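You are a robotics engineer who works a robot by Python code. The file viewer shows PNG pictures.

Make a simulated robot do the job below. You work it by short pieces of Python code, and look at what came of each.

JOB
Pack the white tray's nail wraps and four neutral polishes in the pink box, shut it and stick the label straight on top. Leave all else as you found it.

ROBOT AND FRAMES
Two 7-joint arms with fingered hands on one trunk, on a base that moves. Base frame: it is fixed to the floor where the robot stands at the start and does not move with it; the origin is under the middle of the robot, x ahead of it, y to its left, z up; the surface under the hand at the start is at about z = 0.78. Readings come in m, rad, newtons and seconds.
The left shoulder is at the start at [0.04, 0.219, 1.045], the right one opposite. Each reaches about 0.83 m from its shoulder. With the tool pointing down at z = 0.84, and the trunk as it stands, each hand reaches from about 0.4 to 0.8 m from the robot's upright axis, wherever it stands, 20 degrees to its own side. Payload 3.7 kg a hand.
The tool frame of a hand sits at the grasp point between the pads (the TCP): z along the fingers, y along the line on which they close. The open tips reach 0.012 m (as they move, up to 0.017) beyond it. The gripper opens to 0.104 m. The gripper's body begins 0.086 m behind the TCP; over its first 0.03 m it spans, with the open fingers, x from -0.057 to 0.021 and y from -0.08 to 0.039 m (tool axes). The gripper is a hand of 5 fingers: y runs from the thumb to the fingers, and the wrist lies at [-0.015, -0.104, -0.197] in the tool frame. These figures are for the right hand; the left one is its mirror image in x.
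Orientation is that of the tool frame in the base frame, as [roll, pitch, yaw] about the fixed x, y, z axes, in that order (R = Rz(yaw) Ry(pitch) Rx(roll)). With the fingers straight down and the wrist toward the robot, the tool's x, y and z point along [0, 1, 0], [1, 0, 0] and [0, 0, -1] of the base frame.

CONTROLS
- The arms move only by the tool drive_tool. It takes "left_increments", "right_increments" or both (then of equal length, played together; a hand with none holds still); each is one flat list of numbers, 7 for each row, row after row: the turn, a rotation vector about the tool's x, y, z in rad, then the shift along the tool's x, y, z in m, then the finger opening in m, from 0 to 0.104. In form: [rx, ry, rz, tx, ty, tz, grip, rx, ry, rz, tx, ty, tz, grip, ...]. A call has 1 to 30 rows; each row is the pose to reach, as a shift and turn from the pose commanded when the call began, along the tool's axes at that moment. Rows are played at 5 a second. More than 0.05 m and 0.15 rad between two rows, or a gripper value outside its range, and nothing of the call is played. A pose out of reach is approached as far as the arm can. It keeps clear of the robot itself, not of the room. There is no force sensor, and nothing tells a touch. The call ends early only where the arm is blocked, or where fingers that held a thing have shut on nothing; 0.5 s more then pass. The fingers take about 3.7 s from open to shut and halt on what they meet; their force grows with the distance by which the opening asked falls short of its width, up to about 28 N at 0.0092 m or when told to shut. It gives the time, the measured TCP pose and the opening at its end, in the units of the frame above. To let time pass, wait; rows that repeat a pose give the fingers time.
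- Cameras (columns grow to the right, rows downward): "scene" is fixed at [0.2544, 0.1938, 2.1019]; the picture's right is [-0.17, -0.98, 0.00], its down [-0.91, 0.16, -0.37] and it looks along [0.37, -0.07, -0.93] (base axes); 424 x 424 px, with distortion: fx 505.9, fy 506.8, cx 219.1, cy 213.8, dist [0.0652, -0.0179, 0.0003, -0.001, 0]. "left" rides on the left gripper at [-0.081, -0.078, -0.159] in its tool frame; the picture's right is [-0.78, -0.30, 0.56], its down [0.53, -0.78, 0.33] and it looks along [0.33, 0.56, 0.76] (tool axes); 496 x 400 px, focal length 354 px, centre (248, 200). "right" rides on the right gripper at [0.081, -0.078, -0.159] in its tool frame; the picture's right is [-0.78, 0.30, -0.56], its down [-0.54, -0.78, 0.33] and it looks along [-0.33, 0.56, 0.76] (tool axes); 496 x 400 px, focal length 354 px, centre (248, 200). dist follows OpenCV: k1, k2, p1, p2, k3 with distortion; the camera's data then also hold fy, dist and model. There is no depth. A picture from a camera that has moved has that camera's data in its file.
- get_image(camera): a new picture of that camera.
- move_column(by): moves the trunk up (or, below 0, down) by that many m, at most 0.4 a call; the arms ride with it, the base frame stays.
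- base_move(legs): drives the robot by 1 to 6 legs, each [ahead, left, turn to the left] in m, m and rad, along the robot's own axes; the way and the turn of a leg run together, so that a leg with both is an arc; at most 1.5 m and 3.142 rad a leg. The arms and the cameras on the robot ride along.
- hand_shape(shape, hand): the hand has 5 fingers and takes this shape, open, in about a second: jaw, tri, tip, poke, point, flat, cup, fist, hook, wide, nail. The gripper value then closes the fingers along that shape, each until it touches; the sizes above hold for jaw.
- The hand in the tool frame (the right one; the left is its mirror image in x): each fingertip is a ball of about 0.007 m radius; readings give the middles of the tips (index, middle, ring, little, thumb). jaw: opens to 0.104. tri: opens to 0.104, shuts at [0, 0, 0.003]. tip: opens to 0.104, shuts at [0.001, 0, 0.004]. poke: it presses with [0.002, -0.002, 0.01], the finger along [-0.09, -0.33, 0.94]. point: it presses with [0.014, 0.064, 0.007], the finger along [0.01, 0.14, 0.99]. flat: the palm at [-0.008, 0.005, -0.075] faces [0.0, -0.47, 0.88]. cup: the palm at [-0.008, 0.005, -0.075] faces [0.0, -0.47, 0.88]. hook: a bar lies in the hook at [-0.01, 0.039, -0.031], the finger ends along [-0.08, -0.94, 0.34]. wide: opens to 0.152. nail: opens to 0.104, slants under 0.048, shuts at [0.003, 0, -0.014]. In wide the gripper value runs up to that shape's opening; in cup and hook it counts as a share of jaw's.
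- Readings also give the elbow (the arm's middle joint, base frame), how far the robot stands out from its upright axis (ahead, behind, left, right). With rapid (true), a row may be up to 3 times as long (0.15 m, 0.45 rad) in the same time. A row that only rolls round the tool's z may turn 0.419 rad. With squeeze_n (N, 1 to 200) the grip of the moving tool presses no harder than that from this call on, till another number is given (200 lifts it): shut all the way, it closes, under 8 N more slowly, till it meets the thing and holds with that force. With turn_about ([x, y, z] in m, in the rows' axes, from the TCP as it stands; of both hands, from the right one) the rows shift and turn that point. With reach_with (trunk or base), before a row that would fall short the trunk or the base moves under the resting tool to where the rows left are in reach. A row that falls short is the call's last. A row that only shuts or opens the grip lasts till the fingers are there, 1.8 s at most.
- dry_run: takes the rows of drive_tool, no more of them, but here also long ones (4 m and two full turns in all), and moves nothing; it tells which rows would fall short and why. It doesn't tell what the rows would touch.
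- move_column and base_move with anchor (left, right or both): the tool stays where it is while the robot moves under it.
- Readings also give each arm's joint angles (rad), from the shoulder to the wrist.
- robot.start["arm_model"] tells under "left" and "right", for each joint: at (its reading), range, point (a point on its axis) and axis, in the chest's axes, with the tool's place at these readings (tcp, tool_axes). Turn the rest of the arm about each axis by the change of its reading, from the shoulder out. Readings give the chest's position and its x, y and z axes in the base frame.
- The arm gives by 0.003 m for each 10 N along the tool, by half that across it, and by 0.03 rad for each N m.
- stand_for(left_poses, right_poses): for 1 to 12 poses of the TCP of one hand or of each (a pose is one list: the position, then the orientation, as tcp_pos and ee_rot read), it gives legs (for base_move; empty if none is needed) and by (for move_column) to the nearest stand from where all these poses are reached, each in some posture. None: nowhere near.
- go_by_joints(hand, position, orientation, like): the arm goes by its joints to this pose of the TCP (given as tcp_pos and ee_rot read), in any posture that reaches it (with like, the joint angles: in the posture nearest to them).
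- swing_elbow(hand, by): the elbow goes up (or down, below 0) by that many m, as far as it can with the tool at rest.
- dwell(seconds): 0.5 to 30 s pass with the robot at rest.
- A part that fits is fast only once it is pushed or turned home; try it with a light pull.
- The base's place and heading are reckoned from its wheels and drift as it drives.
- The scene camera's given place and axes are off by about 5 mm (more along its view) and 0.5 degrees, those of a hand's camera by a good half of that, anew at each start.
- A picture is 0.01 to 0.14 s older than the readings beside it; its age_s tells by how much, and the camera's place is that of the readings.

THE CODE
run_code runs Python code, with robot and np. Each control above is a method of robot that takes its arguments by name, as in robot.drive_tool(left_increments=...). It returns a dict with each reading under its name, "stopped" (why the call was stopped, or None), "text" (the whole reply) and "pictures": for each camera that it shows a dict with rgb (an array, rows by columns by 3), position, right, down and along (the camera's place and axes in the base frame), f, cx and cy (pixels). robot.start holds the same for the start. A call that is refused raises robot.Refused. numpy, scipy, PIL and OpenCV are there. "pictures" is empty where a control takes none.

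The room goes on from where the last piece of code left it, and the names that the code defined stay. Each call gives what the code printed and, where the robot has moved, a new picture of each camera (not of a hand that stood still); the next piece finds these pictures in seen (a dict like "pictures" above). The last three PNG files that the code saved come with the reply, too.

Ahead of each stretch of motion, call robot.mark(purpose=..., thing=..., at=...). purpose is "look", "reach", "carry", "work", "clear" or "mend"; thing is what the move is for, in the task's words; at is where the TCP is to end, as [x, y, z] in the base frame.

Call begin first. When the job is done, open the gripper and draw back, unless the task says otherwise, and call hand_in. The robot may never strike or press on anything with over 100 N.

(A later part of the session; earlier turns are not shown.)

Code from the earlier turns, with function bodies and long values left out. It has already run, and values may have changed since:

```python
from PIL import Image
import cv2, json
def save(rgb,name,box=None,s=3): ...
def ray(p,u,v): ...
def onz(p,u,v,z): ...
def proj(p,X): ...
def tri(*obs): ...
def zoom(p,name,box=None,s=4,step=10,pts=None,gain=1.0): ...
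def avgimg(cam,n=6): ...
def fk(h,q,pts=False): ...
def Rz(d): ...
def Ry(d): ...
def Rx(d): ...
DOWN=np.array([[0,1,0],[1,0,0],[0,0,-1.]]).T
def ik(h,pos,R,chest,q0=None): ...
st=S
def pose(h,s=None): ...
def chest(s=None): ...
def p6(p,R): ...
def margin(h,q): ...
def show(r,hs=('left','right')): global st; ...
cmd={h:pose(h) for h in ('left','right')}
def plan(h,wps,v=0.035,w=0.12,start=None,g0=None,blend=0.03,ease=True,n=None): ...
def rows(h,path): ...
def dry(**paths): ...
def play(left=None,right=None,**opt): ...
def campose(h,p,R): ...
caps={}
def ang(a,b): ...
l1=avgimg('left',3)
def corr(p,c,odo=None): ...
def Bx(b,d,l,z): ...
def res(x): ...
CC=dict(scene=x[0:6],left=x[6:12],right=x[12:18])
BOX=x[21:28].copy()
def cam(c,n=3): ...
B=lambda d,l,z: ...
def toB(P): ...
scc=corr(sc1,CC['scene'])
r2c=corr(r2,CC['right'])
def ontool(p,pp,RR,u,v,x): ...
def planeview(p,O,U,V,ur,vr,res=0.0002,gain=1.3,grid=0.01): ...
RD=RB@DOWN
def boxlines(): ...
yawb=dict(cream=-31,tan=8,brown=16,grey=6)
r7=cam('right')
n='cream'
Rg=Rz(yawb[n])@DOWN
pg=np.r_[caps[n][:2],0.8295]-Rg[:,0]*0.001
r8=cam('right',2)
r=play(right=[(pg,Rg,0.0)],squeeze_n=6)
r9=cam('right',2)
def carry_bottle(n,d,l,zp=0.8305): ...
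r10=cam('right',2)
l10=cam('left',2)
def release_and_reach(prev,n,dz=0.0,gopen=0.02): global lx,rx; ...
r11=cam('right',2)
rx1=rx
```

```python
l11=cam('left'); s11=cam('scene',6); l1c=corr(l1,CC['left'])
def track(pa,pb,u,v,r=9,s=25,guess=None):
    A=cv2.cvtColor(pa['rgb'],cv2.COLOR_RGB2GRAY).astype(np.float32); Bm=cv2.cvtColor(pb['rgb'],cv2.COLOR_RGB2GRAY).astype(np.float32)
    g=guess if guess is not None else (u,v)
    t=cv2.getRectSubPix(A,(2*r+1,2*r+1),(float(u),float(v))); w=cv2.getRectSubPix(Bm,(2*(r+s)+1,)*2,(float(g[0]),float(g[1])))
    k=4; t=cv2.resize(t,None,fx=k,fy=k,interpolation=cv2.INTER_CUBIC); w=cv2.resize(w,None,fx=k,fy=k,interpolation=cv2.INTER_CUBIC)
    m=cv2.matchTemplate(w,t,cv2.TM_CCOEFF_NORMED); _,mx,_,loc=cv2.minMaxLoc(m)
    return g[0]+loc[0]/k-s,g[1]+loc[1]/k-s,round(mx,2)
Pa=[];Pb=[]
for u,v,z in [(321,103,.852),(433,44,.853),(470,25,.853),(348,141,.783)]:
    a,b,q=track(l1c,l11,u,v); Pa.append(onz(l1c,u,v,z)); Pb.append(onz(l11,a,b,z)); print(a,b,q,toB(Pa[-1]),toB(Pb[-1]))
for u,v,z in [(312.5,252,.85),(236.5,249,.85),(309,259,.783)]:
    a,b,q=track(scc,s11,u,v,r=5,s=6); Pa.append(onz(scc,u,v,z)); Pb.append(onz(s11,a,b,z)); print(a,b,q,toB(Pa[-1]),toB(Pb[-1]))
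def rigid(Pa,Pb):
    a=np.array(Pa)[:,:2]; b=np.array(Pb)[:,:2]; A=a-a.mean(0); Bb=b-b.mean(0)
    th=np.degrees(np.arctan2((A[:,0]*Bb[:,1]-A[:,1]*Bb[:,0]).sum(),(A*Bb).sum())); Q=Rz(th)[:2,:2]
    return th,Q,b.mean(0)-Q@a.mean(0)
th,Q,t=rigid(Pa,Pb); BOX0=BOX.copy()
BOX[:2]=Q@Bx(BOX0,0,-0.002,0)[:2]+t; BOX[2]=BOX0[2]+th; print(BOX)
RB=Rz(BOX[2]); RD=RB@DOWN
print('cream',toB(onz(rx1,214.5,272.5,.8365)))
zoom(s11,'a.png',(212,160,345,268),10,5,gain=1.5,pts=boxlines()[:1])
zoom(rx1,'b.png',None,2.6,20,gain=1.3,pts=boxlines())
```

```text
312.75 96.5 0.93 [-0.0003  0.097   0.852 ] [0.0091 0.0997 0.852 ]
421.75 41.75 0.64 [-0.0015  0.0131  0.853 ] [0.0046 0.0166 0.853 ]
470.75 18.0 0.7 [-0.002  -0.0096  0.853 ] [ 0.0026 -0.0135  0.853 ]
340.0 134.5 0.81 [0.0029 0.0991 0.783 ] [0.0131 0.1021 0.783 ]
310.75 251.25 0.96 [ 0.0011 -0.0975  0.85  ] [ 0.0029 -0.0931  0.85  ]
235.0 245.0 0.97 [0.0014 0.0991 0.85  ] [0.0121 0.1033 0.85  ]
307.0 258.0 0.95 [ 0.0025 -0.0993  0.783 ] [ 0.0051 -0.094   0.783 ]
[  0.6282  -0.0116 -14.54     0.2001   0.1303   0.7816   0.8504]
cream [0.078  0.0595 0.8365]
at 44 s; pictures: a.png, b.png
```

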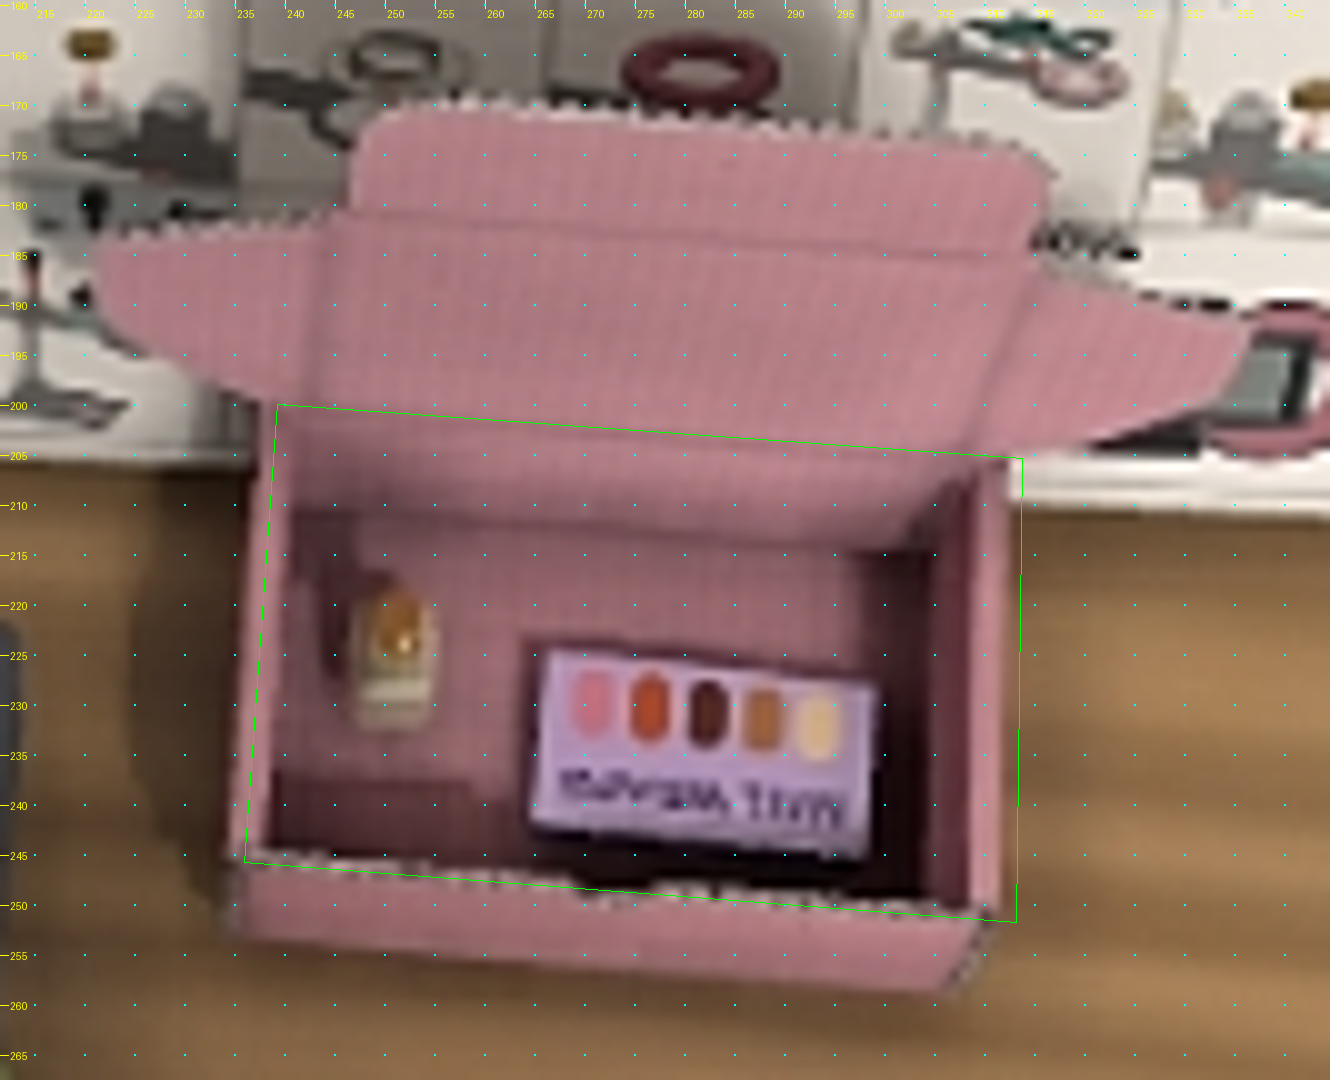

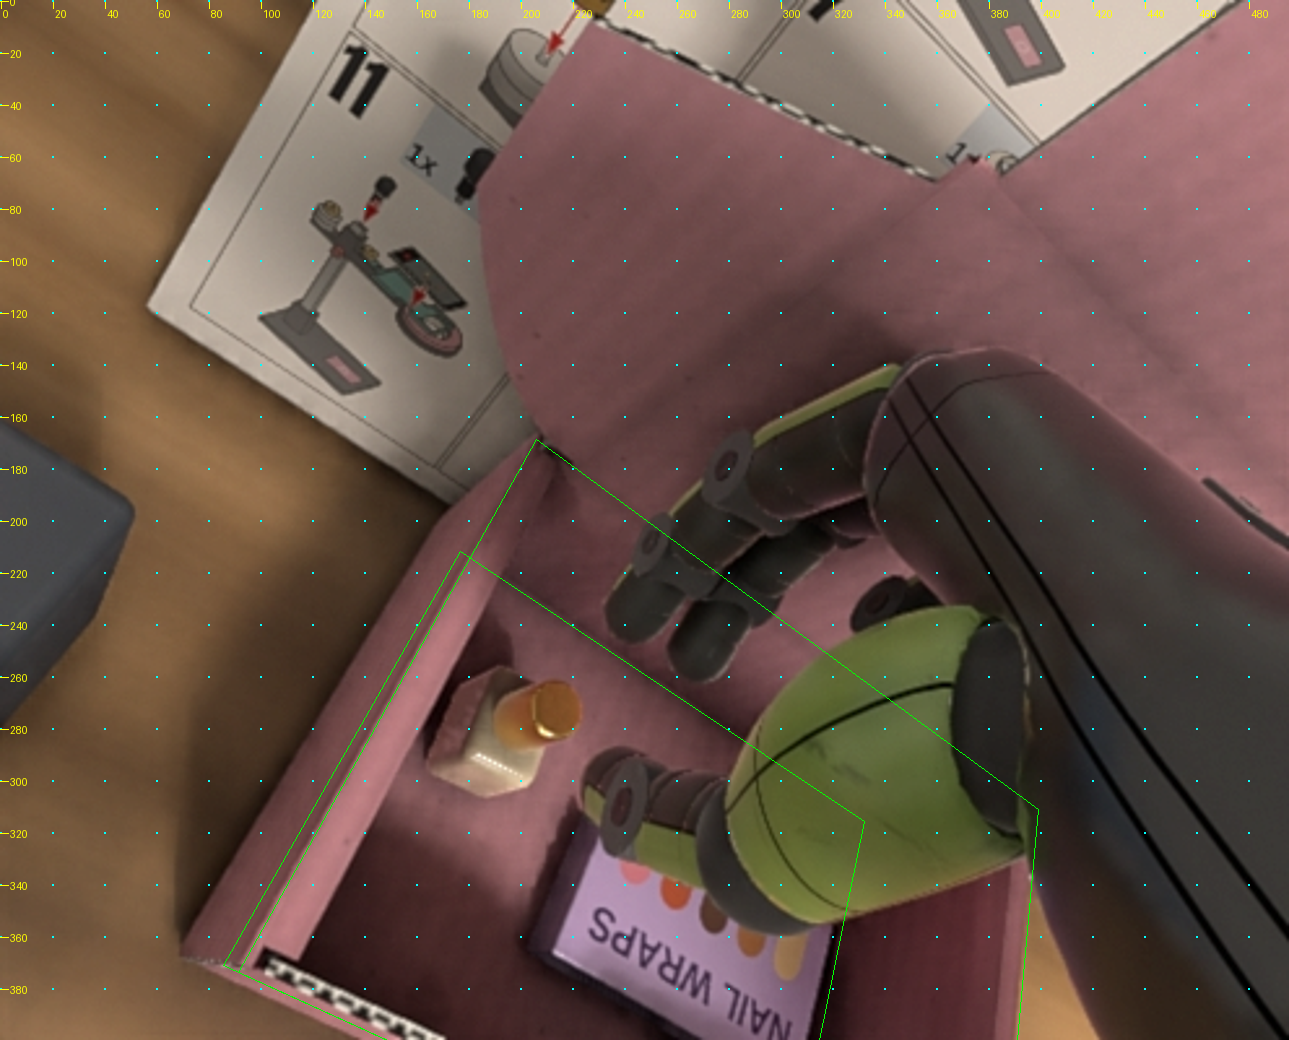

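```python
BOX[:2]=B(0,0.0015,0)[:2]
r=play(right=[(*cmd['right'],0.0)],squeeze_n=6); print(r['right_fingertips'])
assert r['right_fingertips'][4][1]<-0.011
carry_bottle('tan',0.0435,0.057,zp=0.8285)
r12=cam('right',2); l12=cam('left',2)
zoom(r12,'a.png',(0,60,400,400),3,20,gain=1.4)
zoom(l12,'b.png',(250,0,496,200),4,0,gain=1.2)
```

```text
t 45.4 stopped: None
  right [0.6469, -0.4858, 0.8305] [-3.14, 0.003, 1.715] gap 0.0069 q [1.227, 0.784, -1.234, 0.719, 1.682, -0.878, -0.588]
   err right [0.0005 0.0007 0.001 ] [-0.2  0.1  0.3]
[[0.0092, 0.0084, 0.0036], [-0.0085, 0.0135, 0.004], [-0.0251, -0.0067, -0.0601], [-0.0357, -0.0072, -0.0644], [0.0, -0.0119, 0.0028]]
t 51.5 stopped: None
  right [0.6856, 0.0346, 0.8309] [3.14, 0.002, 1.318] gap 0.0068 q [1.323, -0.04, -1.599, 1.147, 0.71, -1.281, 1.379]
   err right [0.0006 0.0005 0.0024] [-0.1 -0.1  0.1]
at 52 s; pictures: scene, right, a.png, b.png
```

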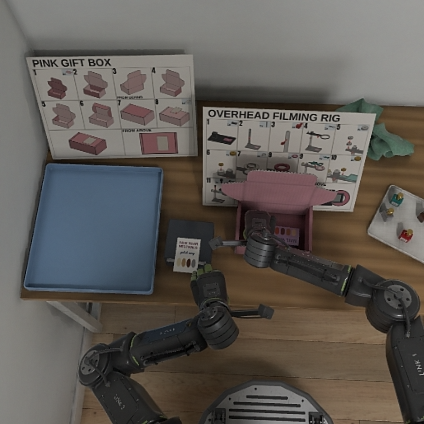

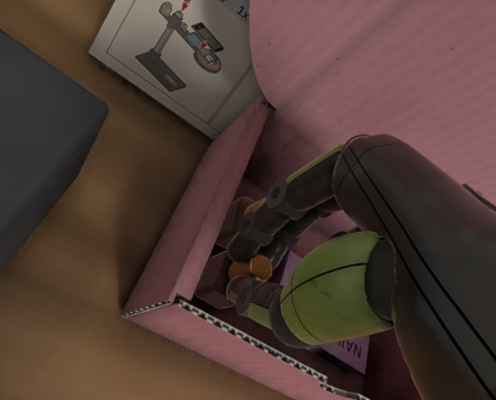

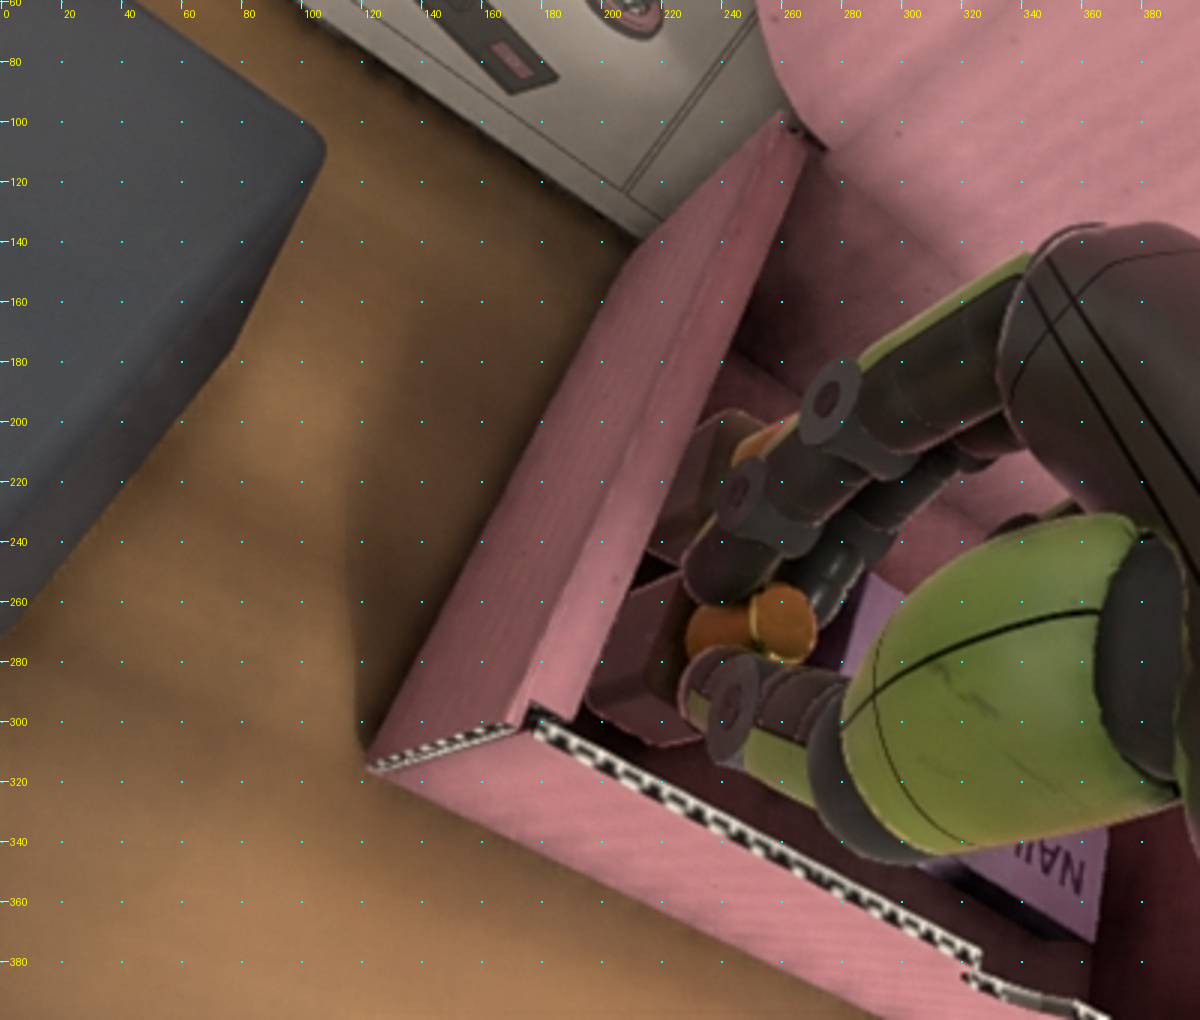

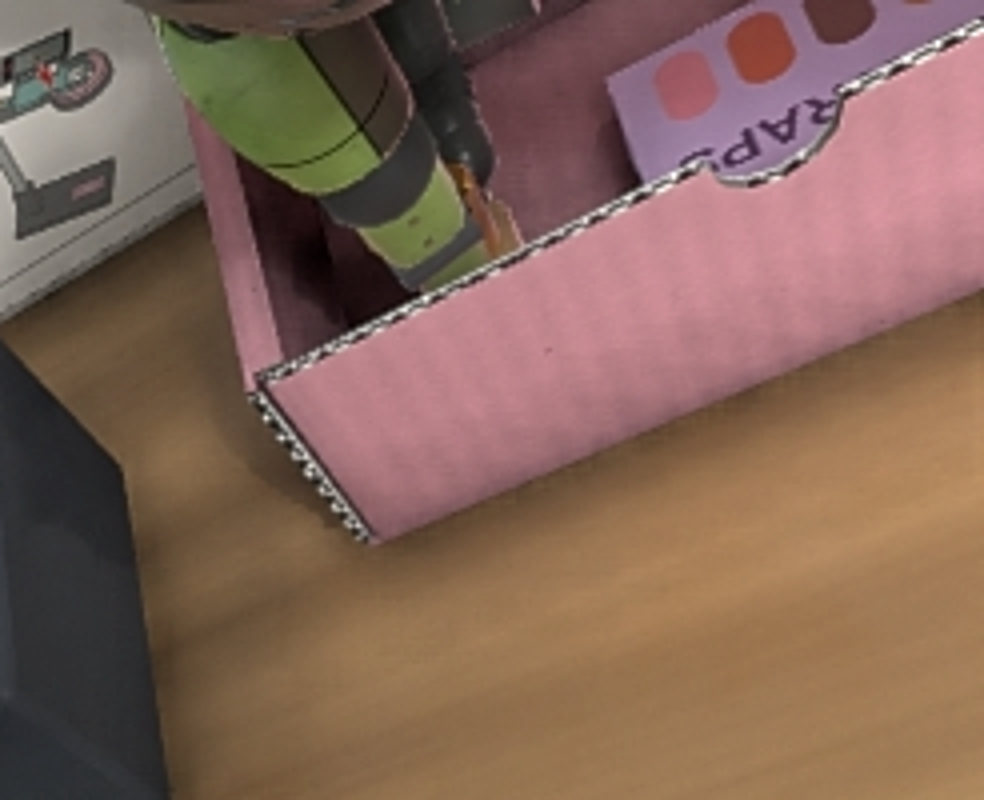

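```python
yawb['brown']=-74
print(ik('right',np.r_[caps['brown'][:2],.83],Rz(-74)@DOWN,chest(),st['right_joint angles']))
print('brown',tri((r7,29.5,196),(r11,213.7,192.3),(r2c,214.3,179.3)))
print('grey',tri((r11,83.5,36.5),(r2c,144.5,89.5)))
caps['brown']=onz(r11,213.7,192.3,.8365); caps['grey']=onz(r11,83.5,36.5,.8365); print(caps)
def release_and_reach(prev,n,gopen=0.016,dy=-0.001):
    p0,R0=cmd['right']; p0=p0+R0[:,1]*dy; b=toB(p0)
    robot.mark(purpose='clear',thing=prev+' polish',at=list(p0+[0,0,0.05]))
    a=[(p0,R0,gopen),(p0,R0,gopen)]+plan('right',[(p0+[0,0,0.05],R0,None)],start=(p0,R0),g0=gopen,v=0.016)
    play(right=a)
    global lx,rx; lx=cam('left',2); rx=cam('right',2)
    if n is None: return
    Rg=Rz(yawb[n])@DOWN; pg=np.r_[caps[n][:2],0.8295]-Rg[:,0]*0.001-Rg[:,1]*0.000
    robot.mark(purpose='reach',thing=n+' polish',at=list(pg))
    a=plan('right',[(B(0.045,b[1]-0.04,0.892),RD,None),(B(0.045,-0.16,0.895),RD,0.03),(pg+[0,0,0.06],Rg,0.034),(pg+[0,0,0.028],Rg,None)],v=0.04,w=0.135,blend=0.035)
    a+=plan('right',[(pg,Rg,None)],start=a[-1][:2],g0=0.034,v=0.012)
    play(right=a)
release_and_reach('tan','brown')
r13=cam('right',2)
zoom(r13,'a.png',(150,170,350,370),5,20,gain=1.2)
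rx2=rx; zoom(rx,'c.png',None,2.6,20,gain=1.4,pts=boxlines())
```

```text
(array([ 1.3303,  0.5444, -1.4923,  0.8445,  0.7931, -1.3212,  1.5267]), 5.001369689332134e-06)
brown (array([ 0.665 , -0.444 ,  0.8355]), [0.0004, 0.0004, 0.0006])
grey (array([ 0.6871, -0.3447,  0.8324]), [0.0006, 0.0006])
{'grey': array([ 0.6845, -0.3463,  0.8365]), 'teal': array([ 0.7245, -0.3828,  0.8341]), 'red': array([ 0.6193, -0.3753,  0.8341]), 'tan': array([ 0.6458, -0.486 ,  0.8365]), 'brown': array([ 0.6647, -0.4439,  0.8365]), 'cream': array([ 0.6103, -0.5415,  0.8388])}
t 53.3 stopped: None
  right [0.6843, 0.0343, 0.8806] [3.14, 0.002, 1.32] gap 0.0154 q [1.393, -0.021, -1.534, 1.211, 0.759, -1.372, 1.344]
   err right [ 0.0003 -0.      0.0021] [-0.1 -0.1  0.2]
t 57.8 stopped: None
  right [0.6632, -0.4445, 0.8313] [3.138, -0.002, 0.279] gap 0.0328 q [1.33, 0.564, -1.484, 0.888, 0.778, -1.342, 1.541]
   err right [-0.0005 -0.0003  0.0018] [-0.2 -0.2 -0. ]
at 58 s; pictures: scene, right, a.png, c.png
```

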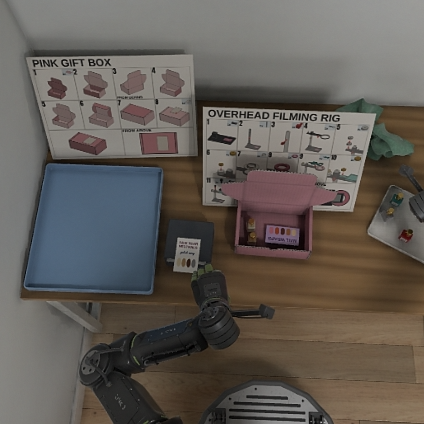

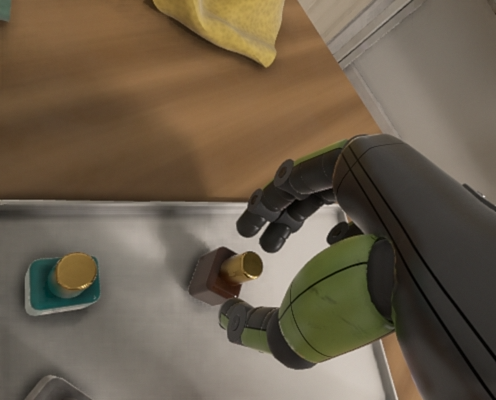

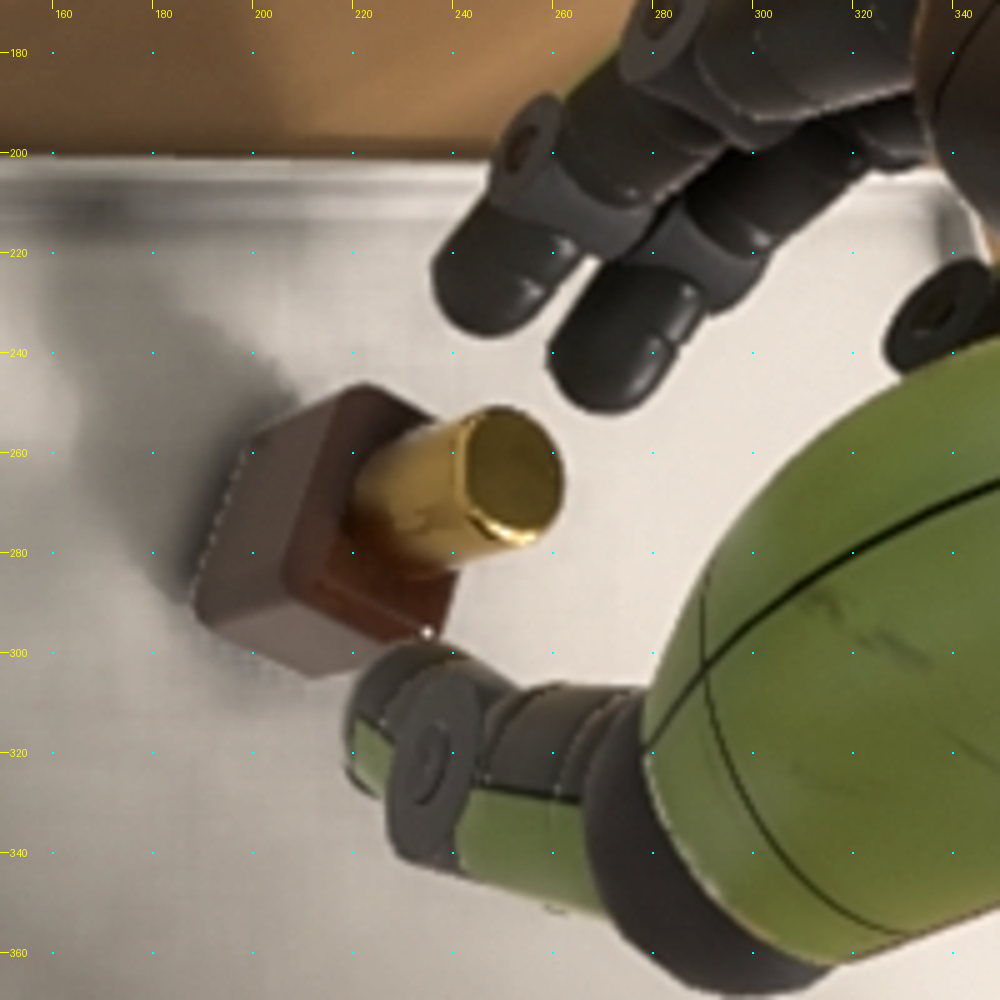

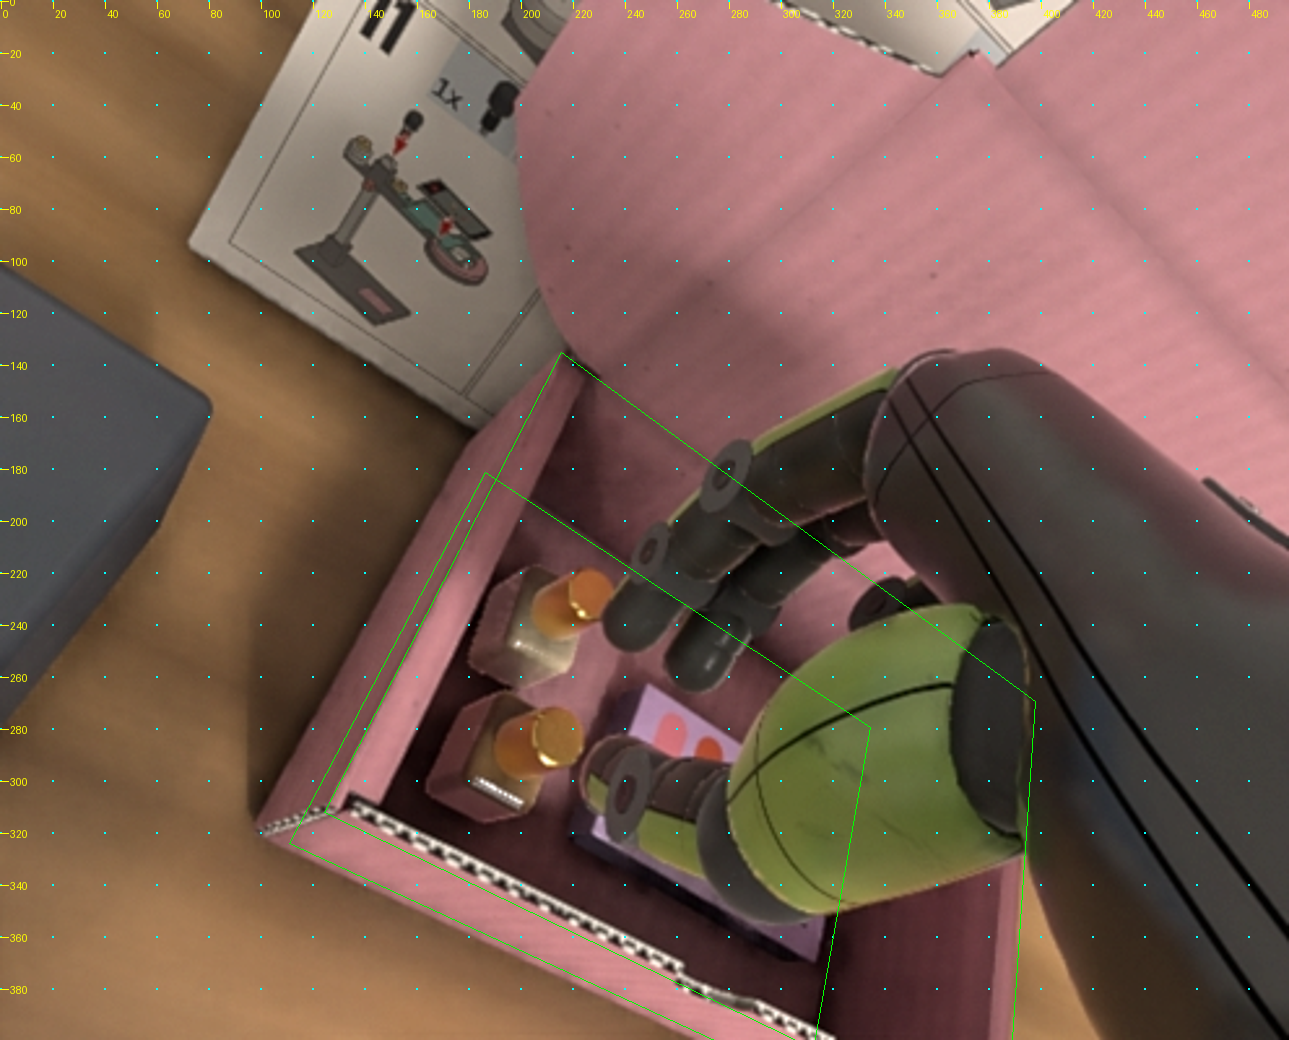

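```python
print('pack',toB(onz(rx2,248,262.5,.801)),toB(onz(rx2,227,318,.801)),'cream',toB(onz(rx2,226.5,228.5,.8365)),'tan',toB(onz(rx2,214.5,283,.8365)))
p0,R0=cmd['right']
r=play(right=[(p0+R0[:,0]*0.002,R0,0.026),(p0+R0[:,0]*0.002,R0,0.0)],squeeze_n=6); print(r['right_fingertips'])
assert r['right_fingertips'][1][1]-r['right_fingertips'][4][1]>0.02
carry_bottle('brown',0.076,0.032,zp=0.8285)
r14=cam('right',2); l14=cam('left',2)
zoom(r14,'a.png',(0,60,400,400),3,20,gain=1.4)
zoom(l14,'b.png',(250,0,496,200),4,0,gain=1.2)
```

```text
pack [0.0842 0.018  0.801 ] [0.0367 0.0197 0.801 ] cream [0.0796 0.0606 0.8365] tan [0.0414 0.0543 0.8365]
t 60.6 stopped: None
  right [0.6657, -0.4432, 0.8311] [3.138, -0.002, 0.279] gap 0.0065 q [1.33, 0.553, -1.482, 0.874, 0.777, -1.34, 1.539]
   err right [0.     0.0004 0.0016] [-0.2 -0.2 -0. ]
[[0.009, 0.0102, 0.0046], [-0.0087, 0.0094, 0.0035], [-0.0261, -0.0051, -0.0632], [-0.0362, -0.0075, -0.0681], [0.0002, -0.0127, 0.0028]]
t 66.7 stopped: None
  right [0.71, 0.0018, 0.8302] [-3.139, -0.002, 1.32] gap 0.0082 q [1.333, -0.007, -1.587, 1.063, 0.747, -1.203, 1.285]
   err right [-0.0002  0.0001  0.0017] [0.1 0.1 0.2]
at 67 s; pictures: scene, right, a.png, b.png
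```

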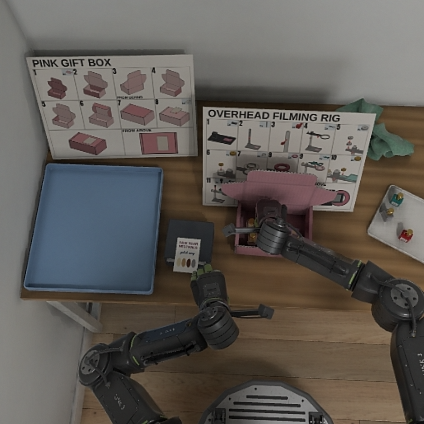

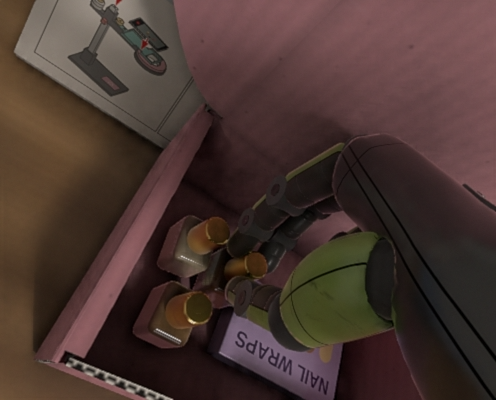

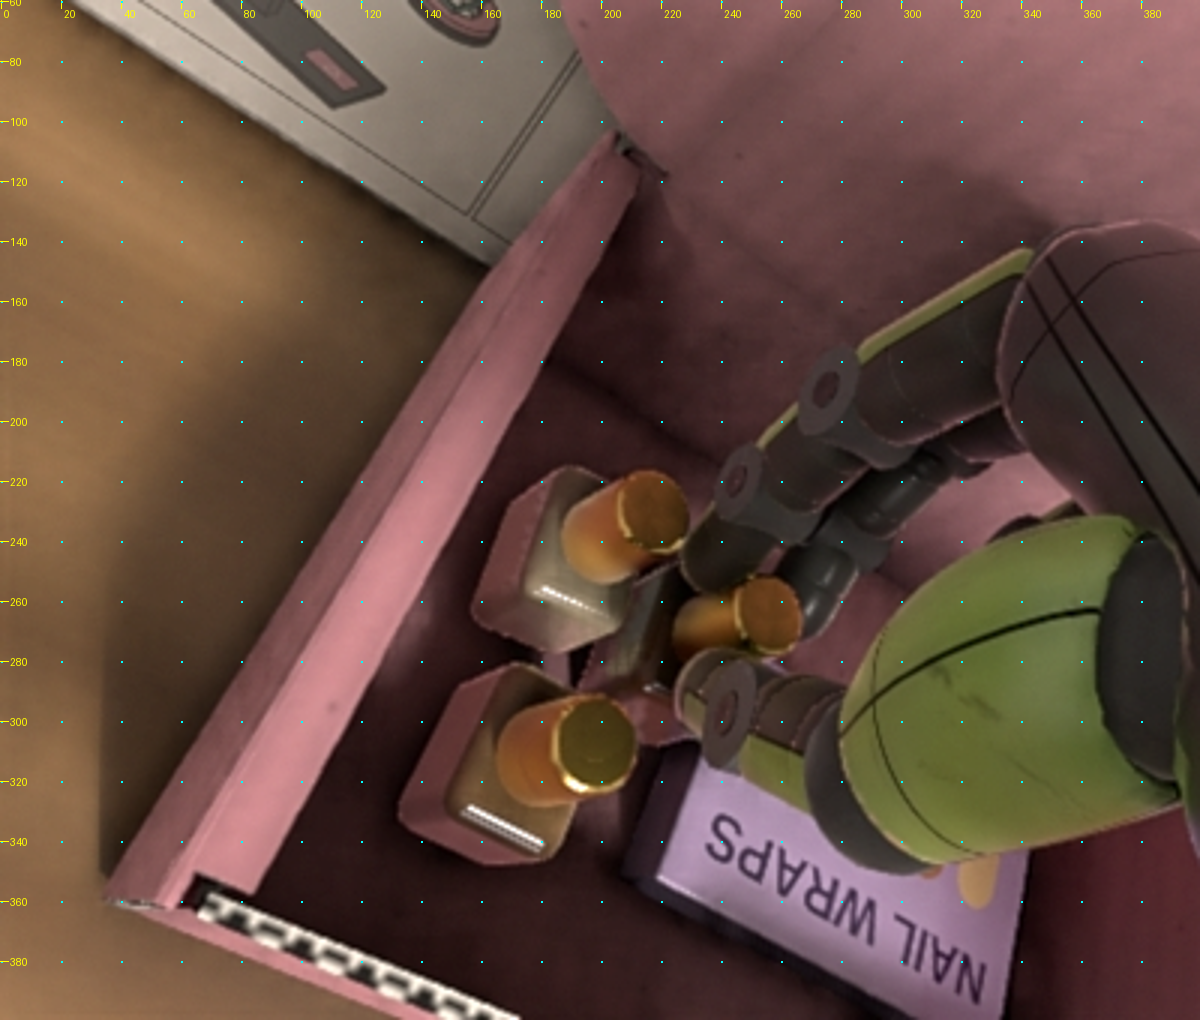

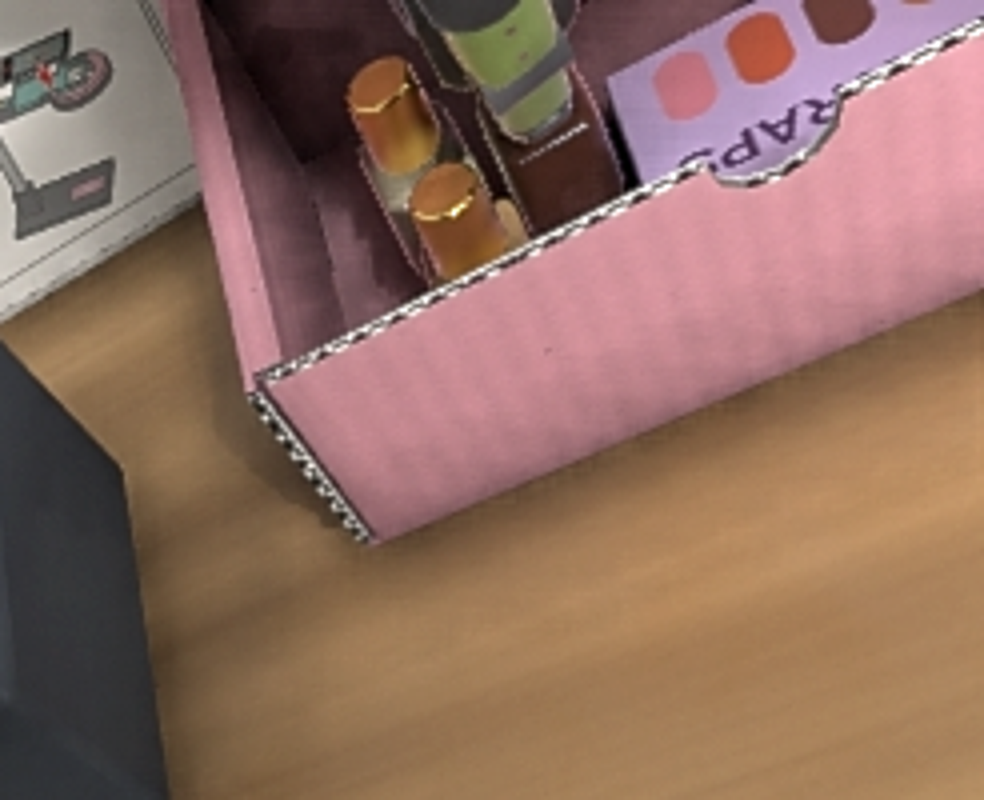

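```python
caps['grey']=np.array([0.6845,-0.3458,0.8365])
release_and_reach('brown','grey',gopen=0.017,dy=-0.0005)
r15=cam('right',2)
zoom(r15,'a.png',(150,150,380,370),5,20,gain=1.2)
rx3=rx; zoom(rx,'c.png',(60,160,340,400),5,20,gain=1.6)
planeview(rx3,B(0,0,0.816),RB[:,1],RB[:,0],(0.11,-0.11),(0.14,-0.01),gain=1.8).save('b.png')
```

```text
t 69.1 stopped: None
  right [0.7096, -0.0001, 0.8797] [-3.139, 0.0, 1.32] gap 0.0175 q [1.401, 0.012, -1.529, 1.122, 0.792, -1.29, 1.25]
   err right [-0.0001 -0.0019  0.0012] [0.  0.1 0.2]
t 73.4 stopped: None
  right [0.6857, -0.3455, 0.831] [3.141, -0.003, 1.67] gap 0.0326 q [1.292, 0.719, -1.447, 1.082, 1.368, -0.771, 0.075]
   err right [0.0011 0.0013 0.0015] [ 0.2 -0.  -0.3]
at 73 s; pictures: scene, right, a.png, c.png, b.png
```

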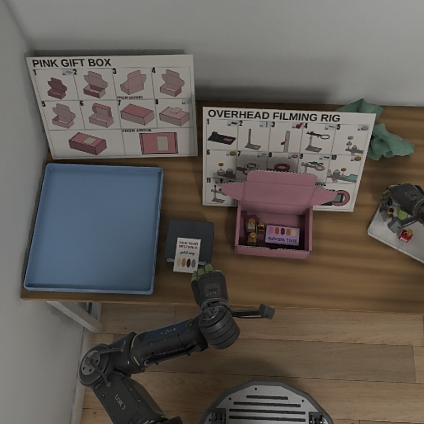

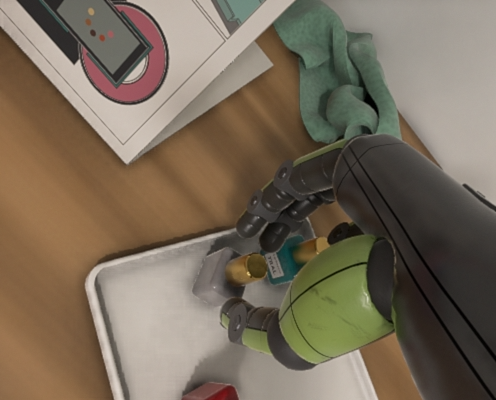

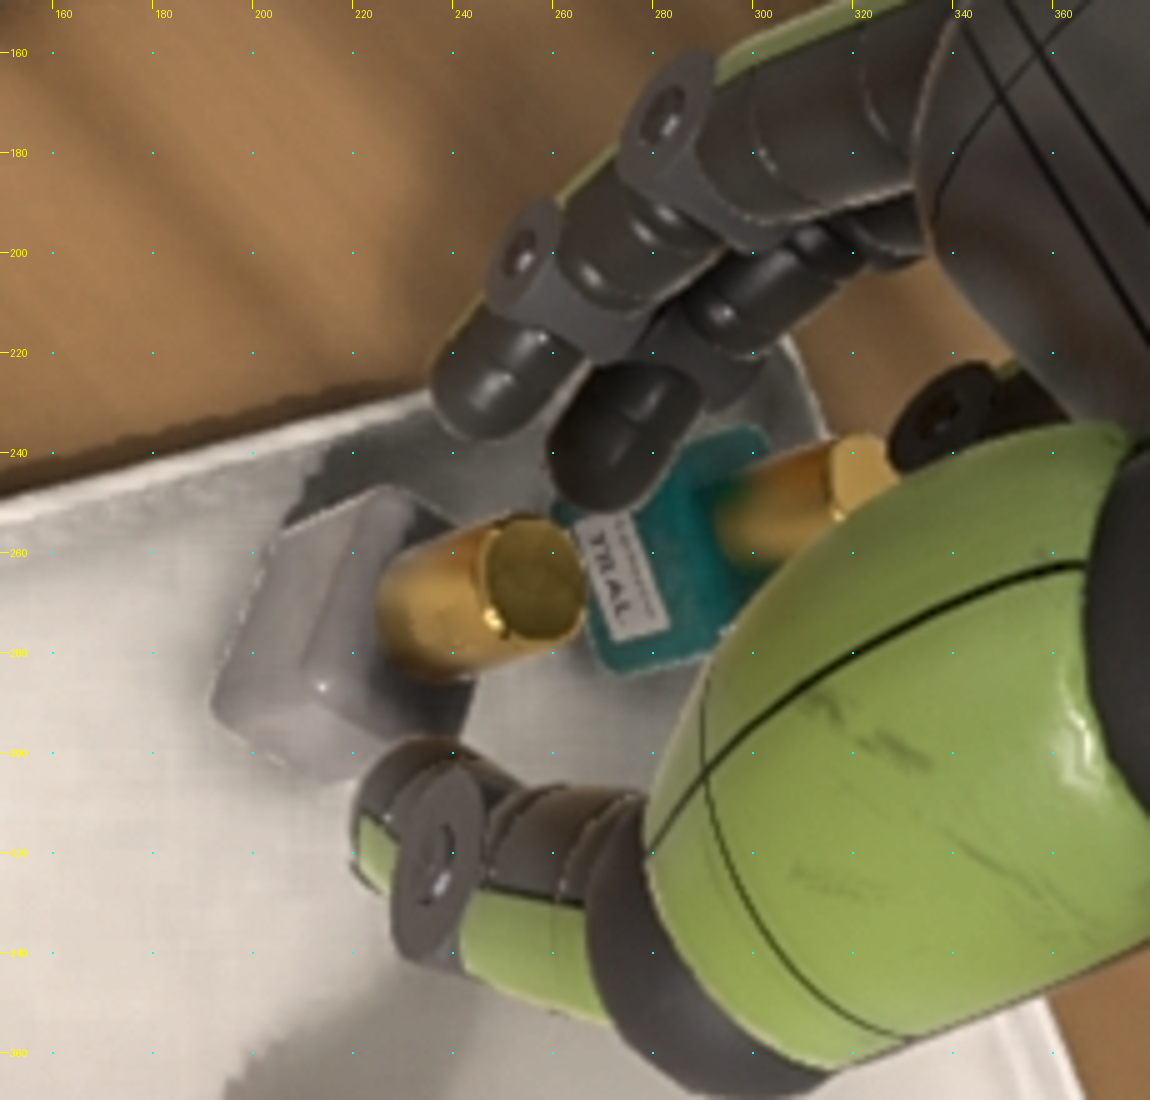

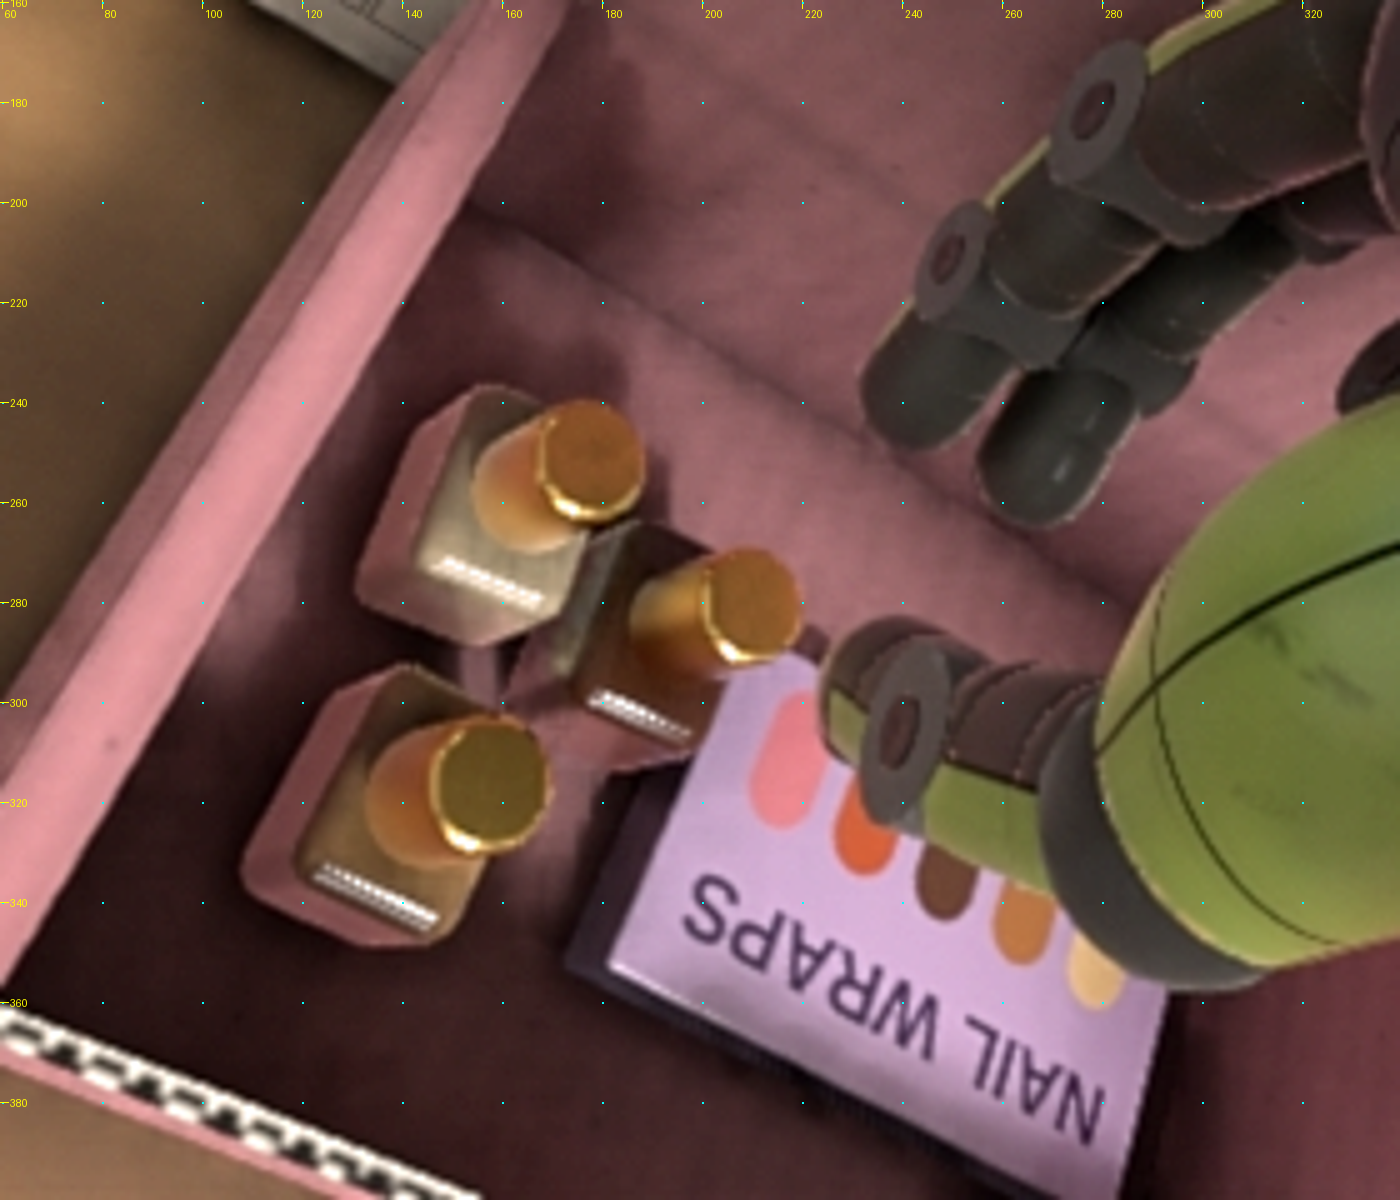

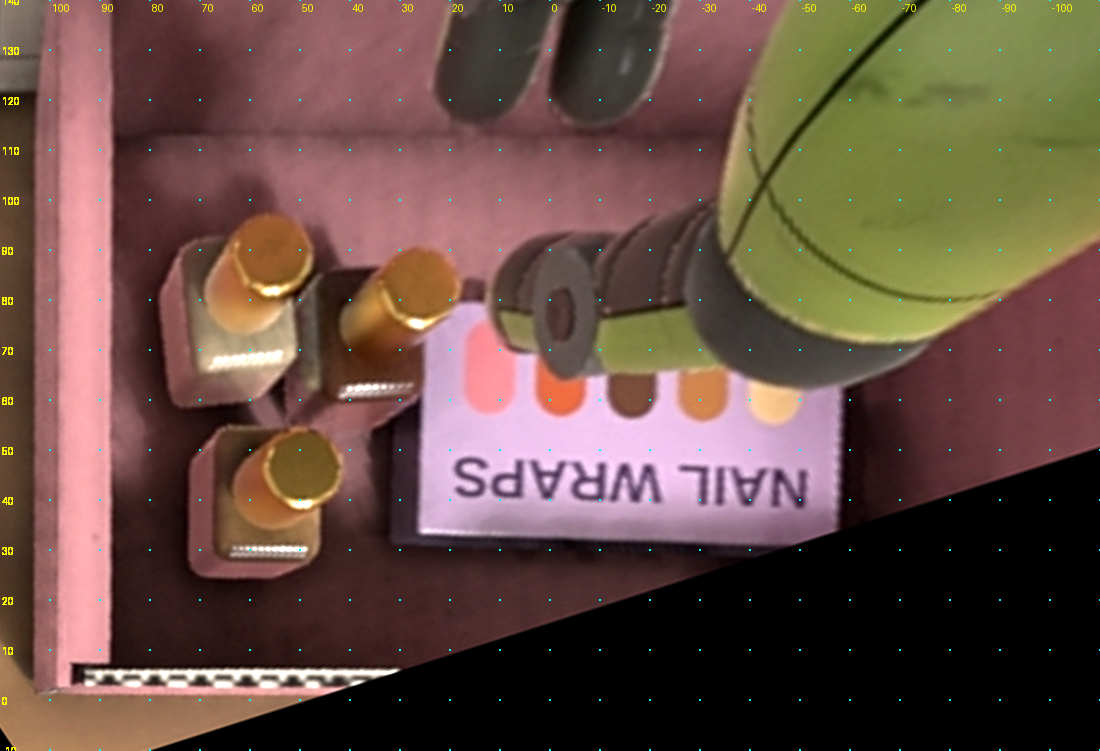

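```python
r=play(right=[(*cmd['right'],0.0)],squeeze_n=6); print(r['right_fingertips'])
assert r['right_fingertips'][1][1]-r['right_fingertips'][4][1]>0.02
p0,R0=cmd['right']; d,l=0.042,0.033
robot.mark(purpose='carry',thing='grey polish',at=list(B(d,l,.8285)))
play(right=plan('right',[(p0+[0,0,0.09],R0,0),(B(0.04,-0.18,0.922),RD,0),(B(d,l,0.915),RD,0),(B(d,l,0.872),RD,0)],v=0.034,blend=0.03))
r16=cam('right',3); l16=cam('left',2)
zt=pose('right')[0][2]-0.015
planeview(r16,B(0,0,zt),RB[:,1],RB[:,0],(0.11,-0.03),(0.11,-0.01),res=0.00015,gain=1.8).save('a.png')
planeview(r16,B(0,0,0.815),RB[:,1],RB[:,0],(0.11,-0.03),(0.11,-0.01),res=0.00015,gain=1.8).save('b.png')
zoom(l16,'c.png',(250,0,496,200),4,0,gain=1.2)
```

```text
t 75.1 stopped: None
  right [0.6857, -0.3457, 0.8309] [3.141, -0.003, 1.67] gap 0.0088 q [1.292, 0.719, -1.447, 1.082, 1.368, -0.771, 0.075]
   err right [0.0011 0.0011 0.0014] [ 0.2 -0.  -0.3]
[[0.0075, 0.0082, 0.0038], [-0.0095, 0.0097, 0.0039], [-0.0234, -0.0076, -0.0591], [-0.0364, -0.0087, -0.0647], [0.0001, -0.0128, 0.0028]]
t 79.8 stopped: None
  right [0.6774, 0.0128, 0.8733] [3.139, 0.001, 1.32] gap 0.0069 q [1.415, 0.054, -1.595, 1.292, 0.791, -1.34, 1.386]
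   err right [-0.0001  0.0016  0.0013] [-0.1 -0.1  0.2]
at 80 s; pictures: scene, right, a.png, b.png, c.png
```

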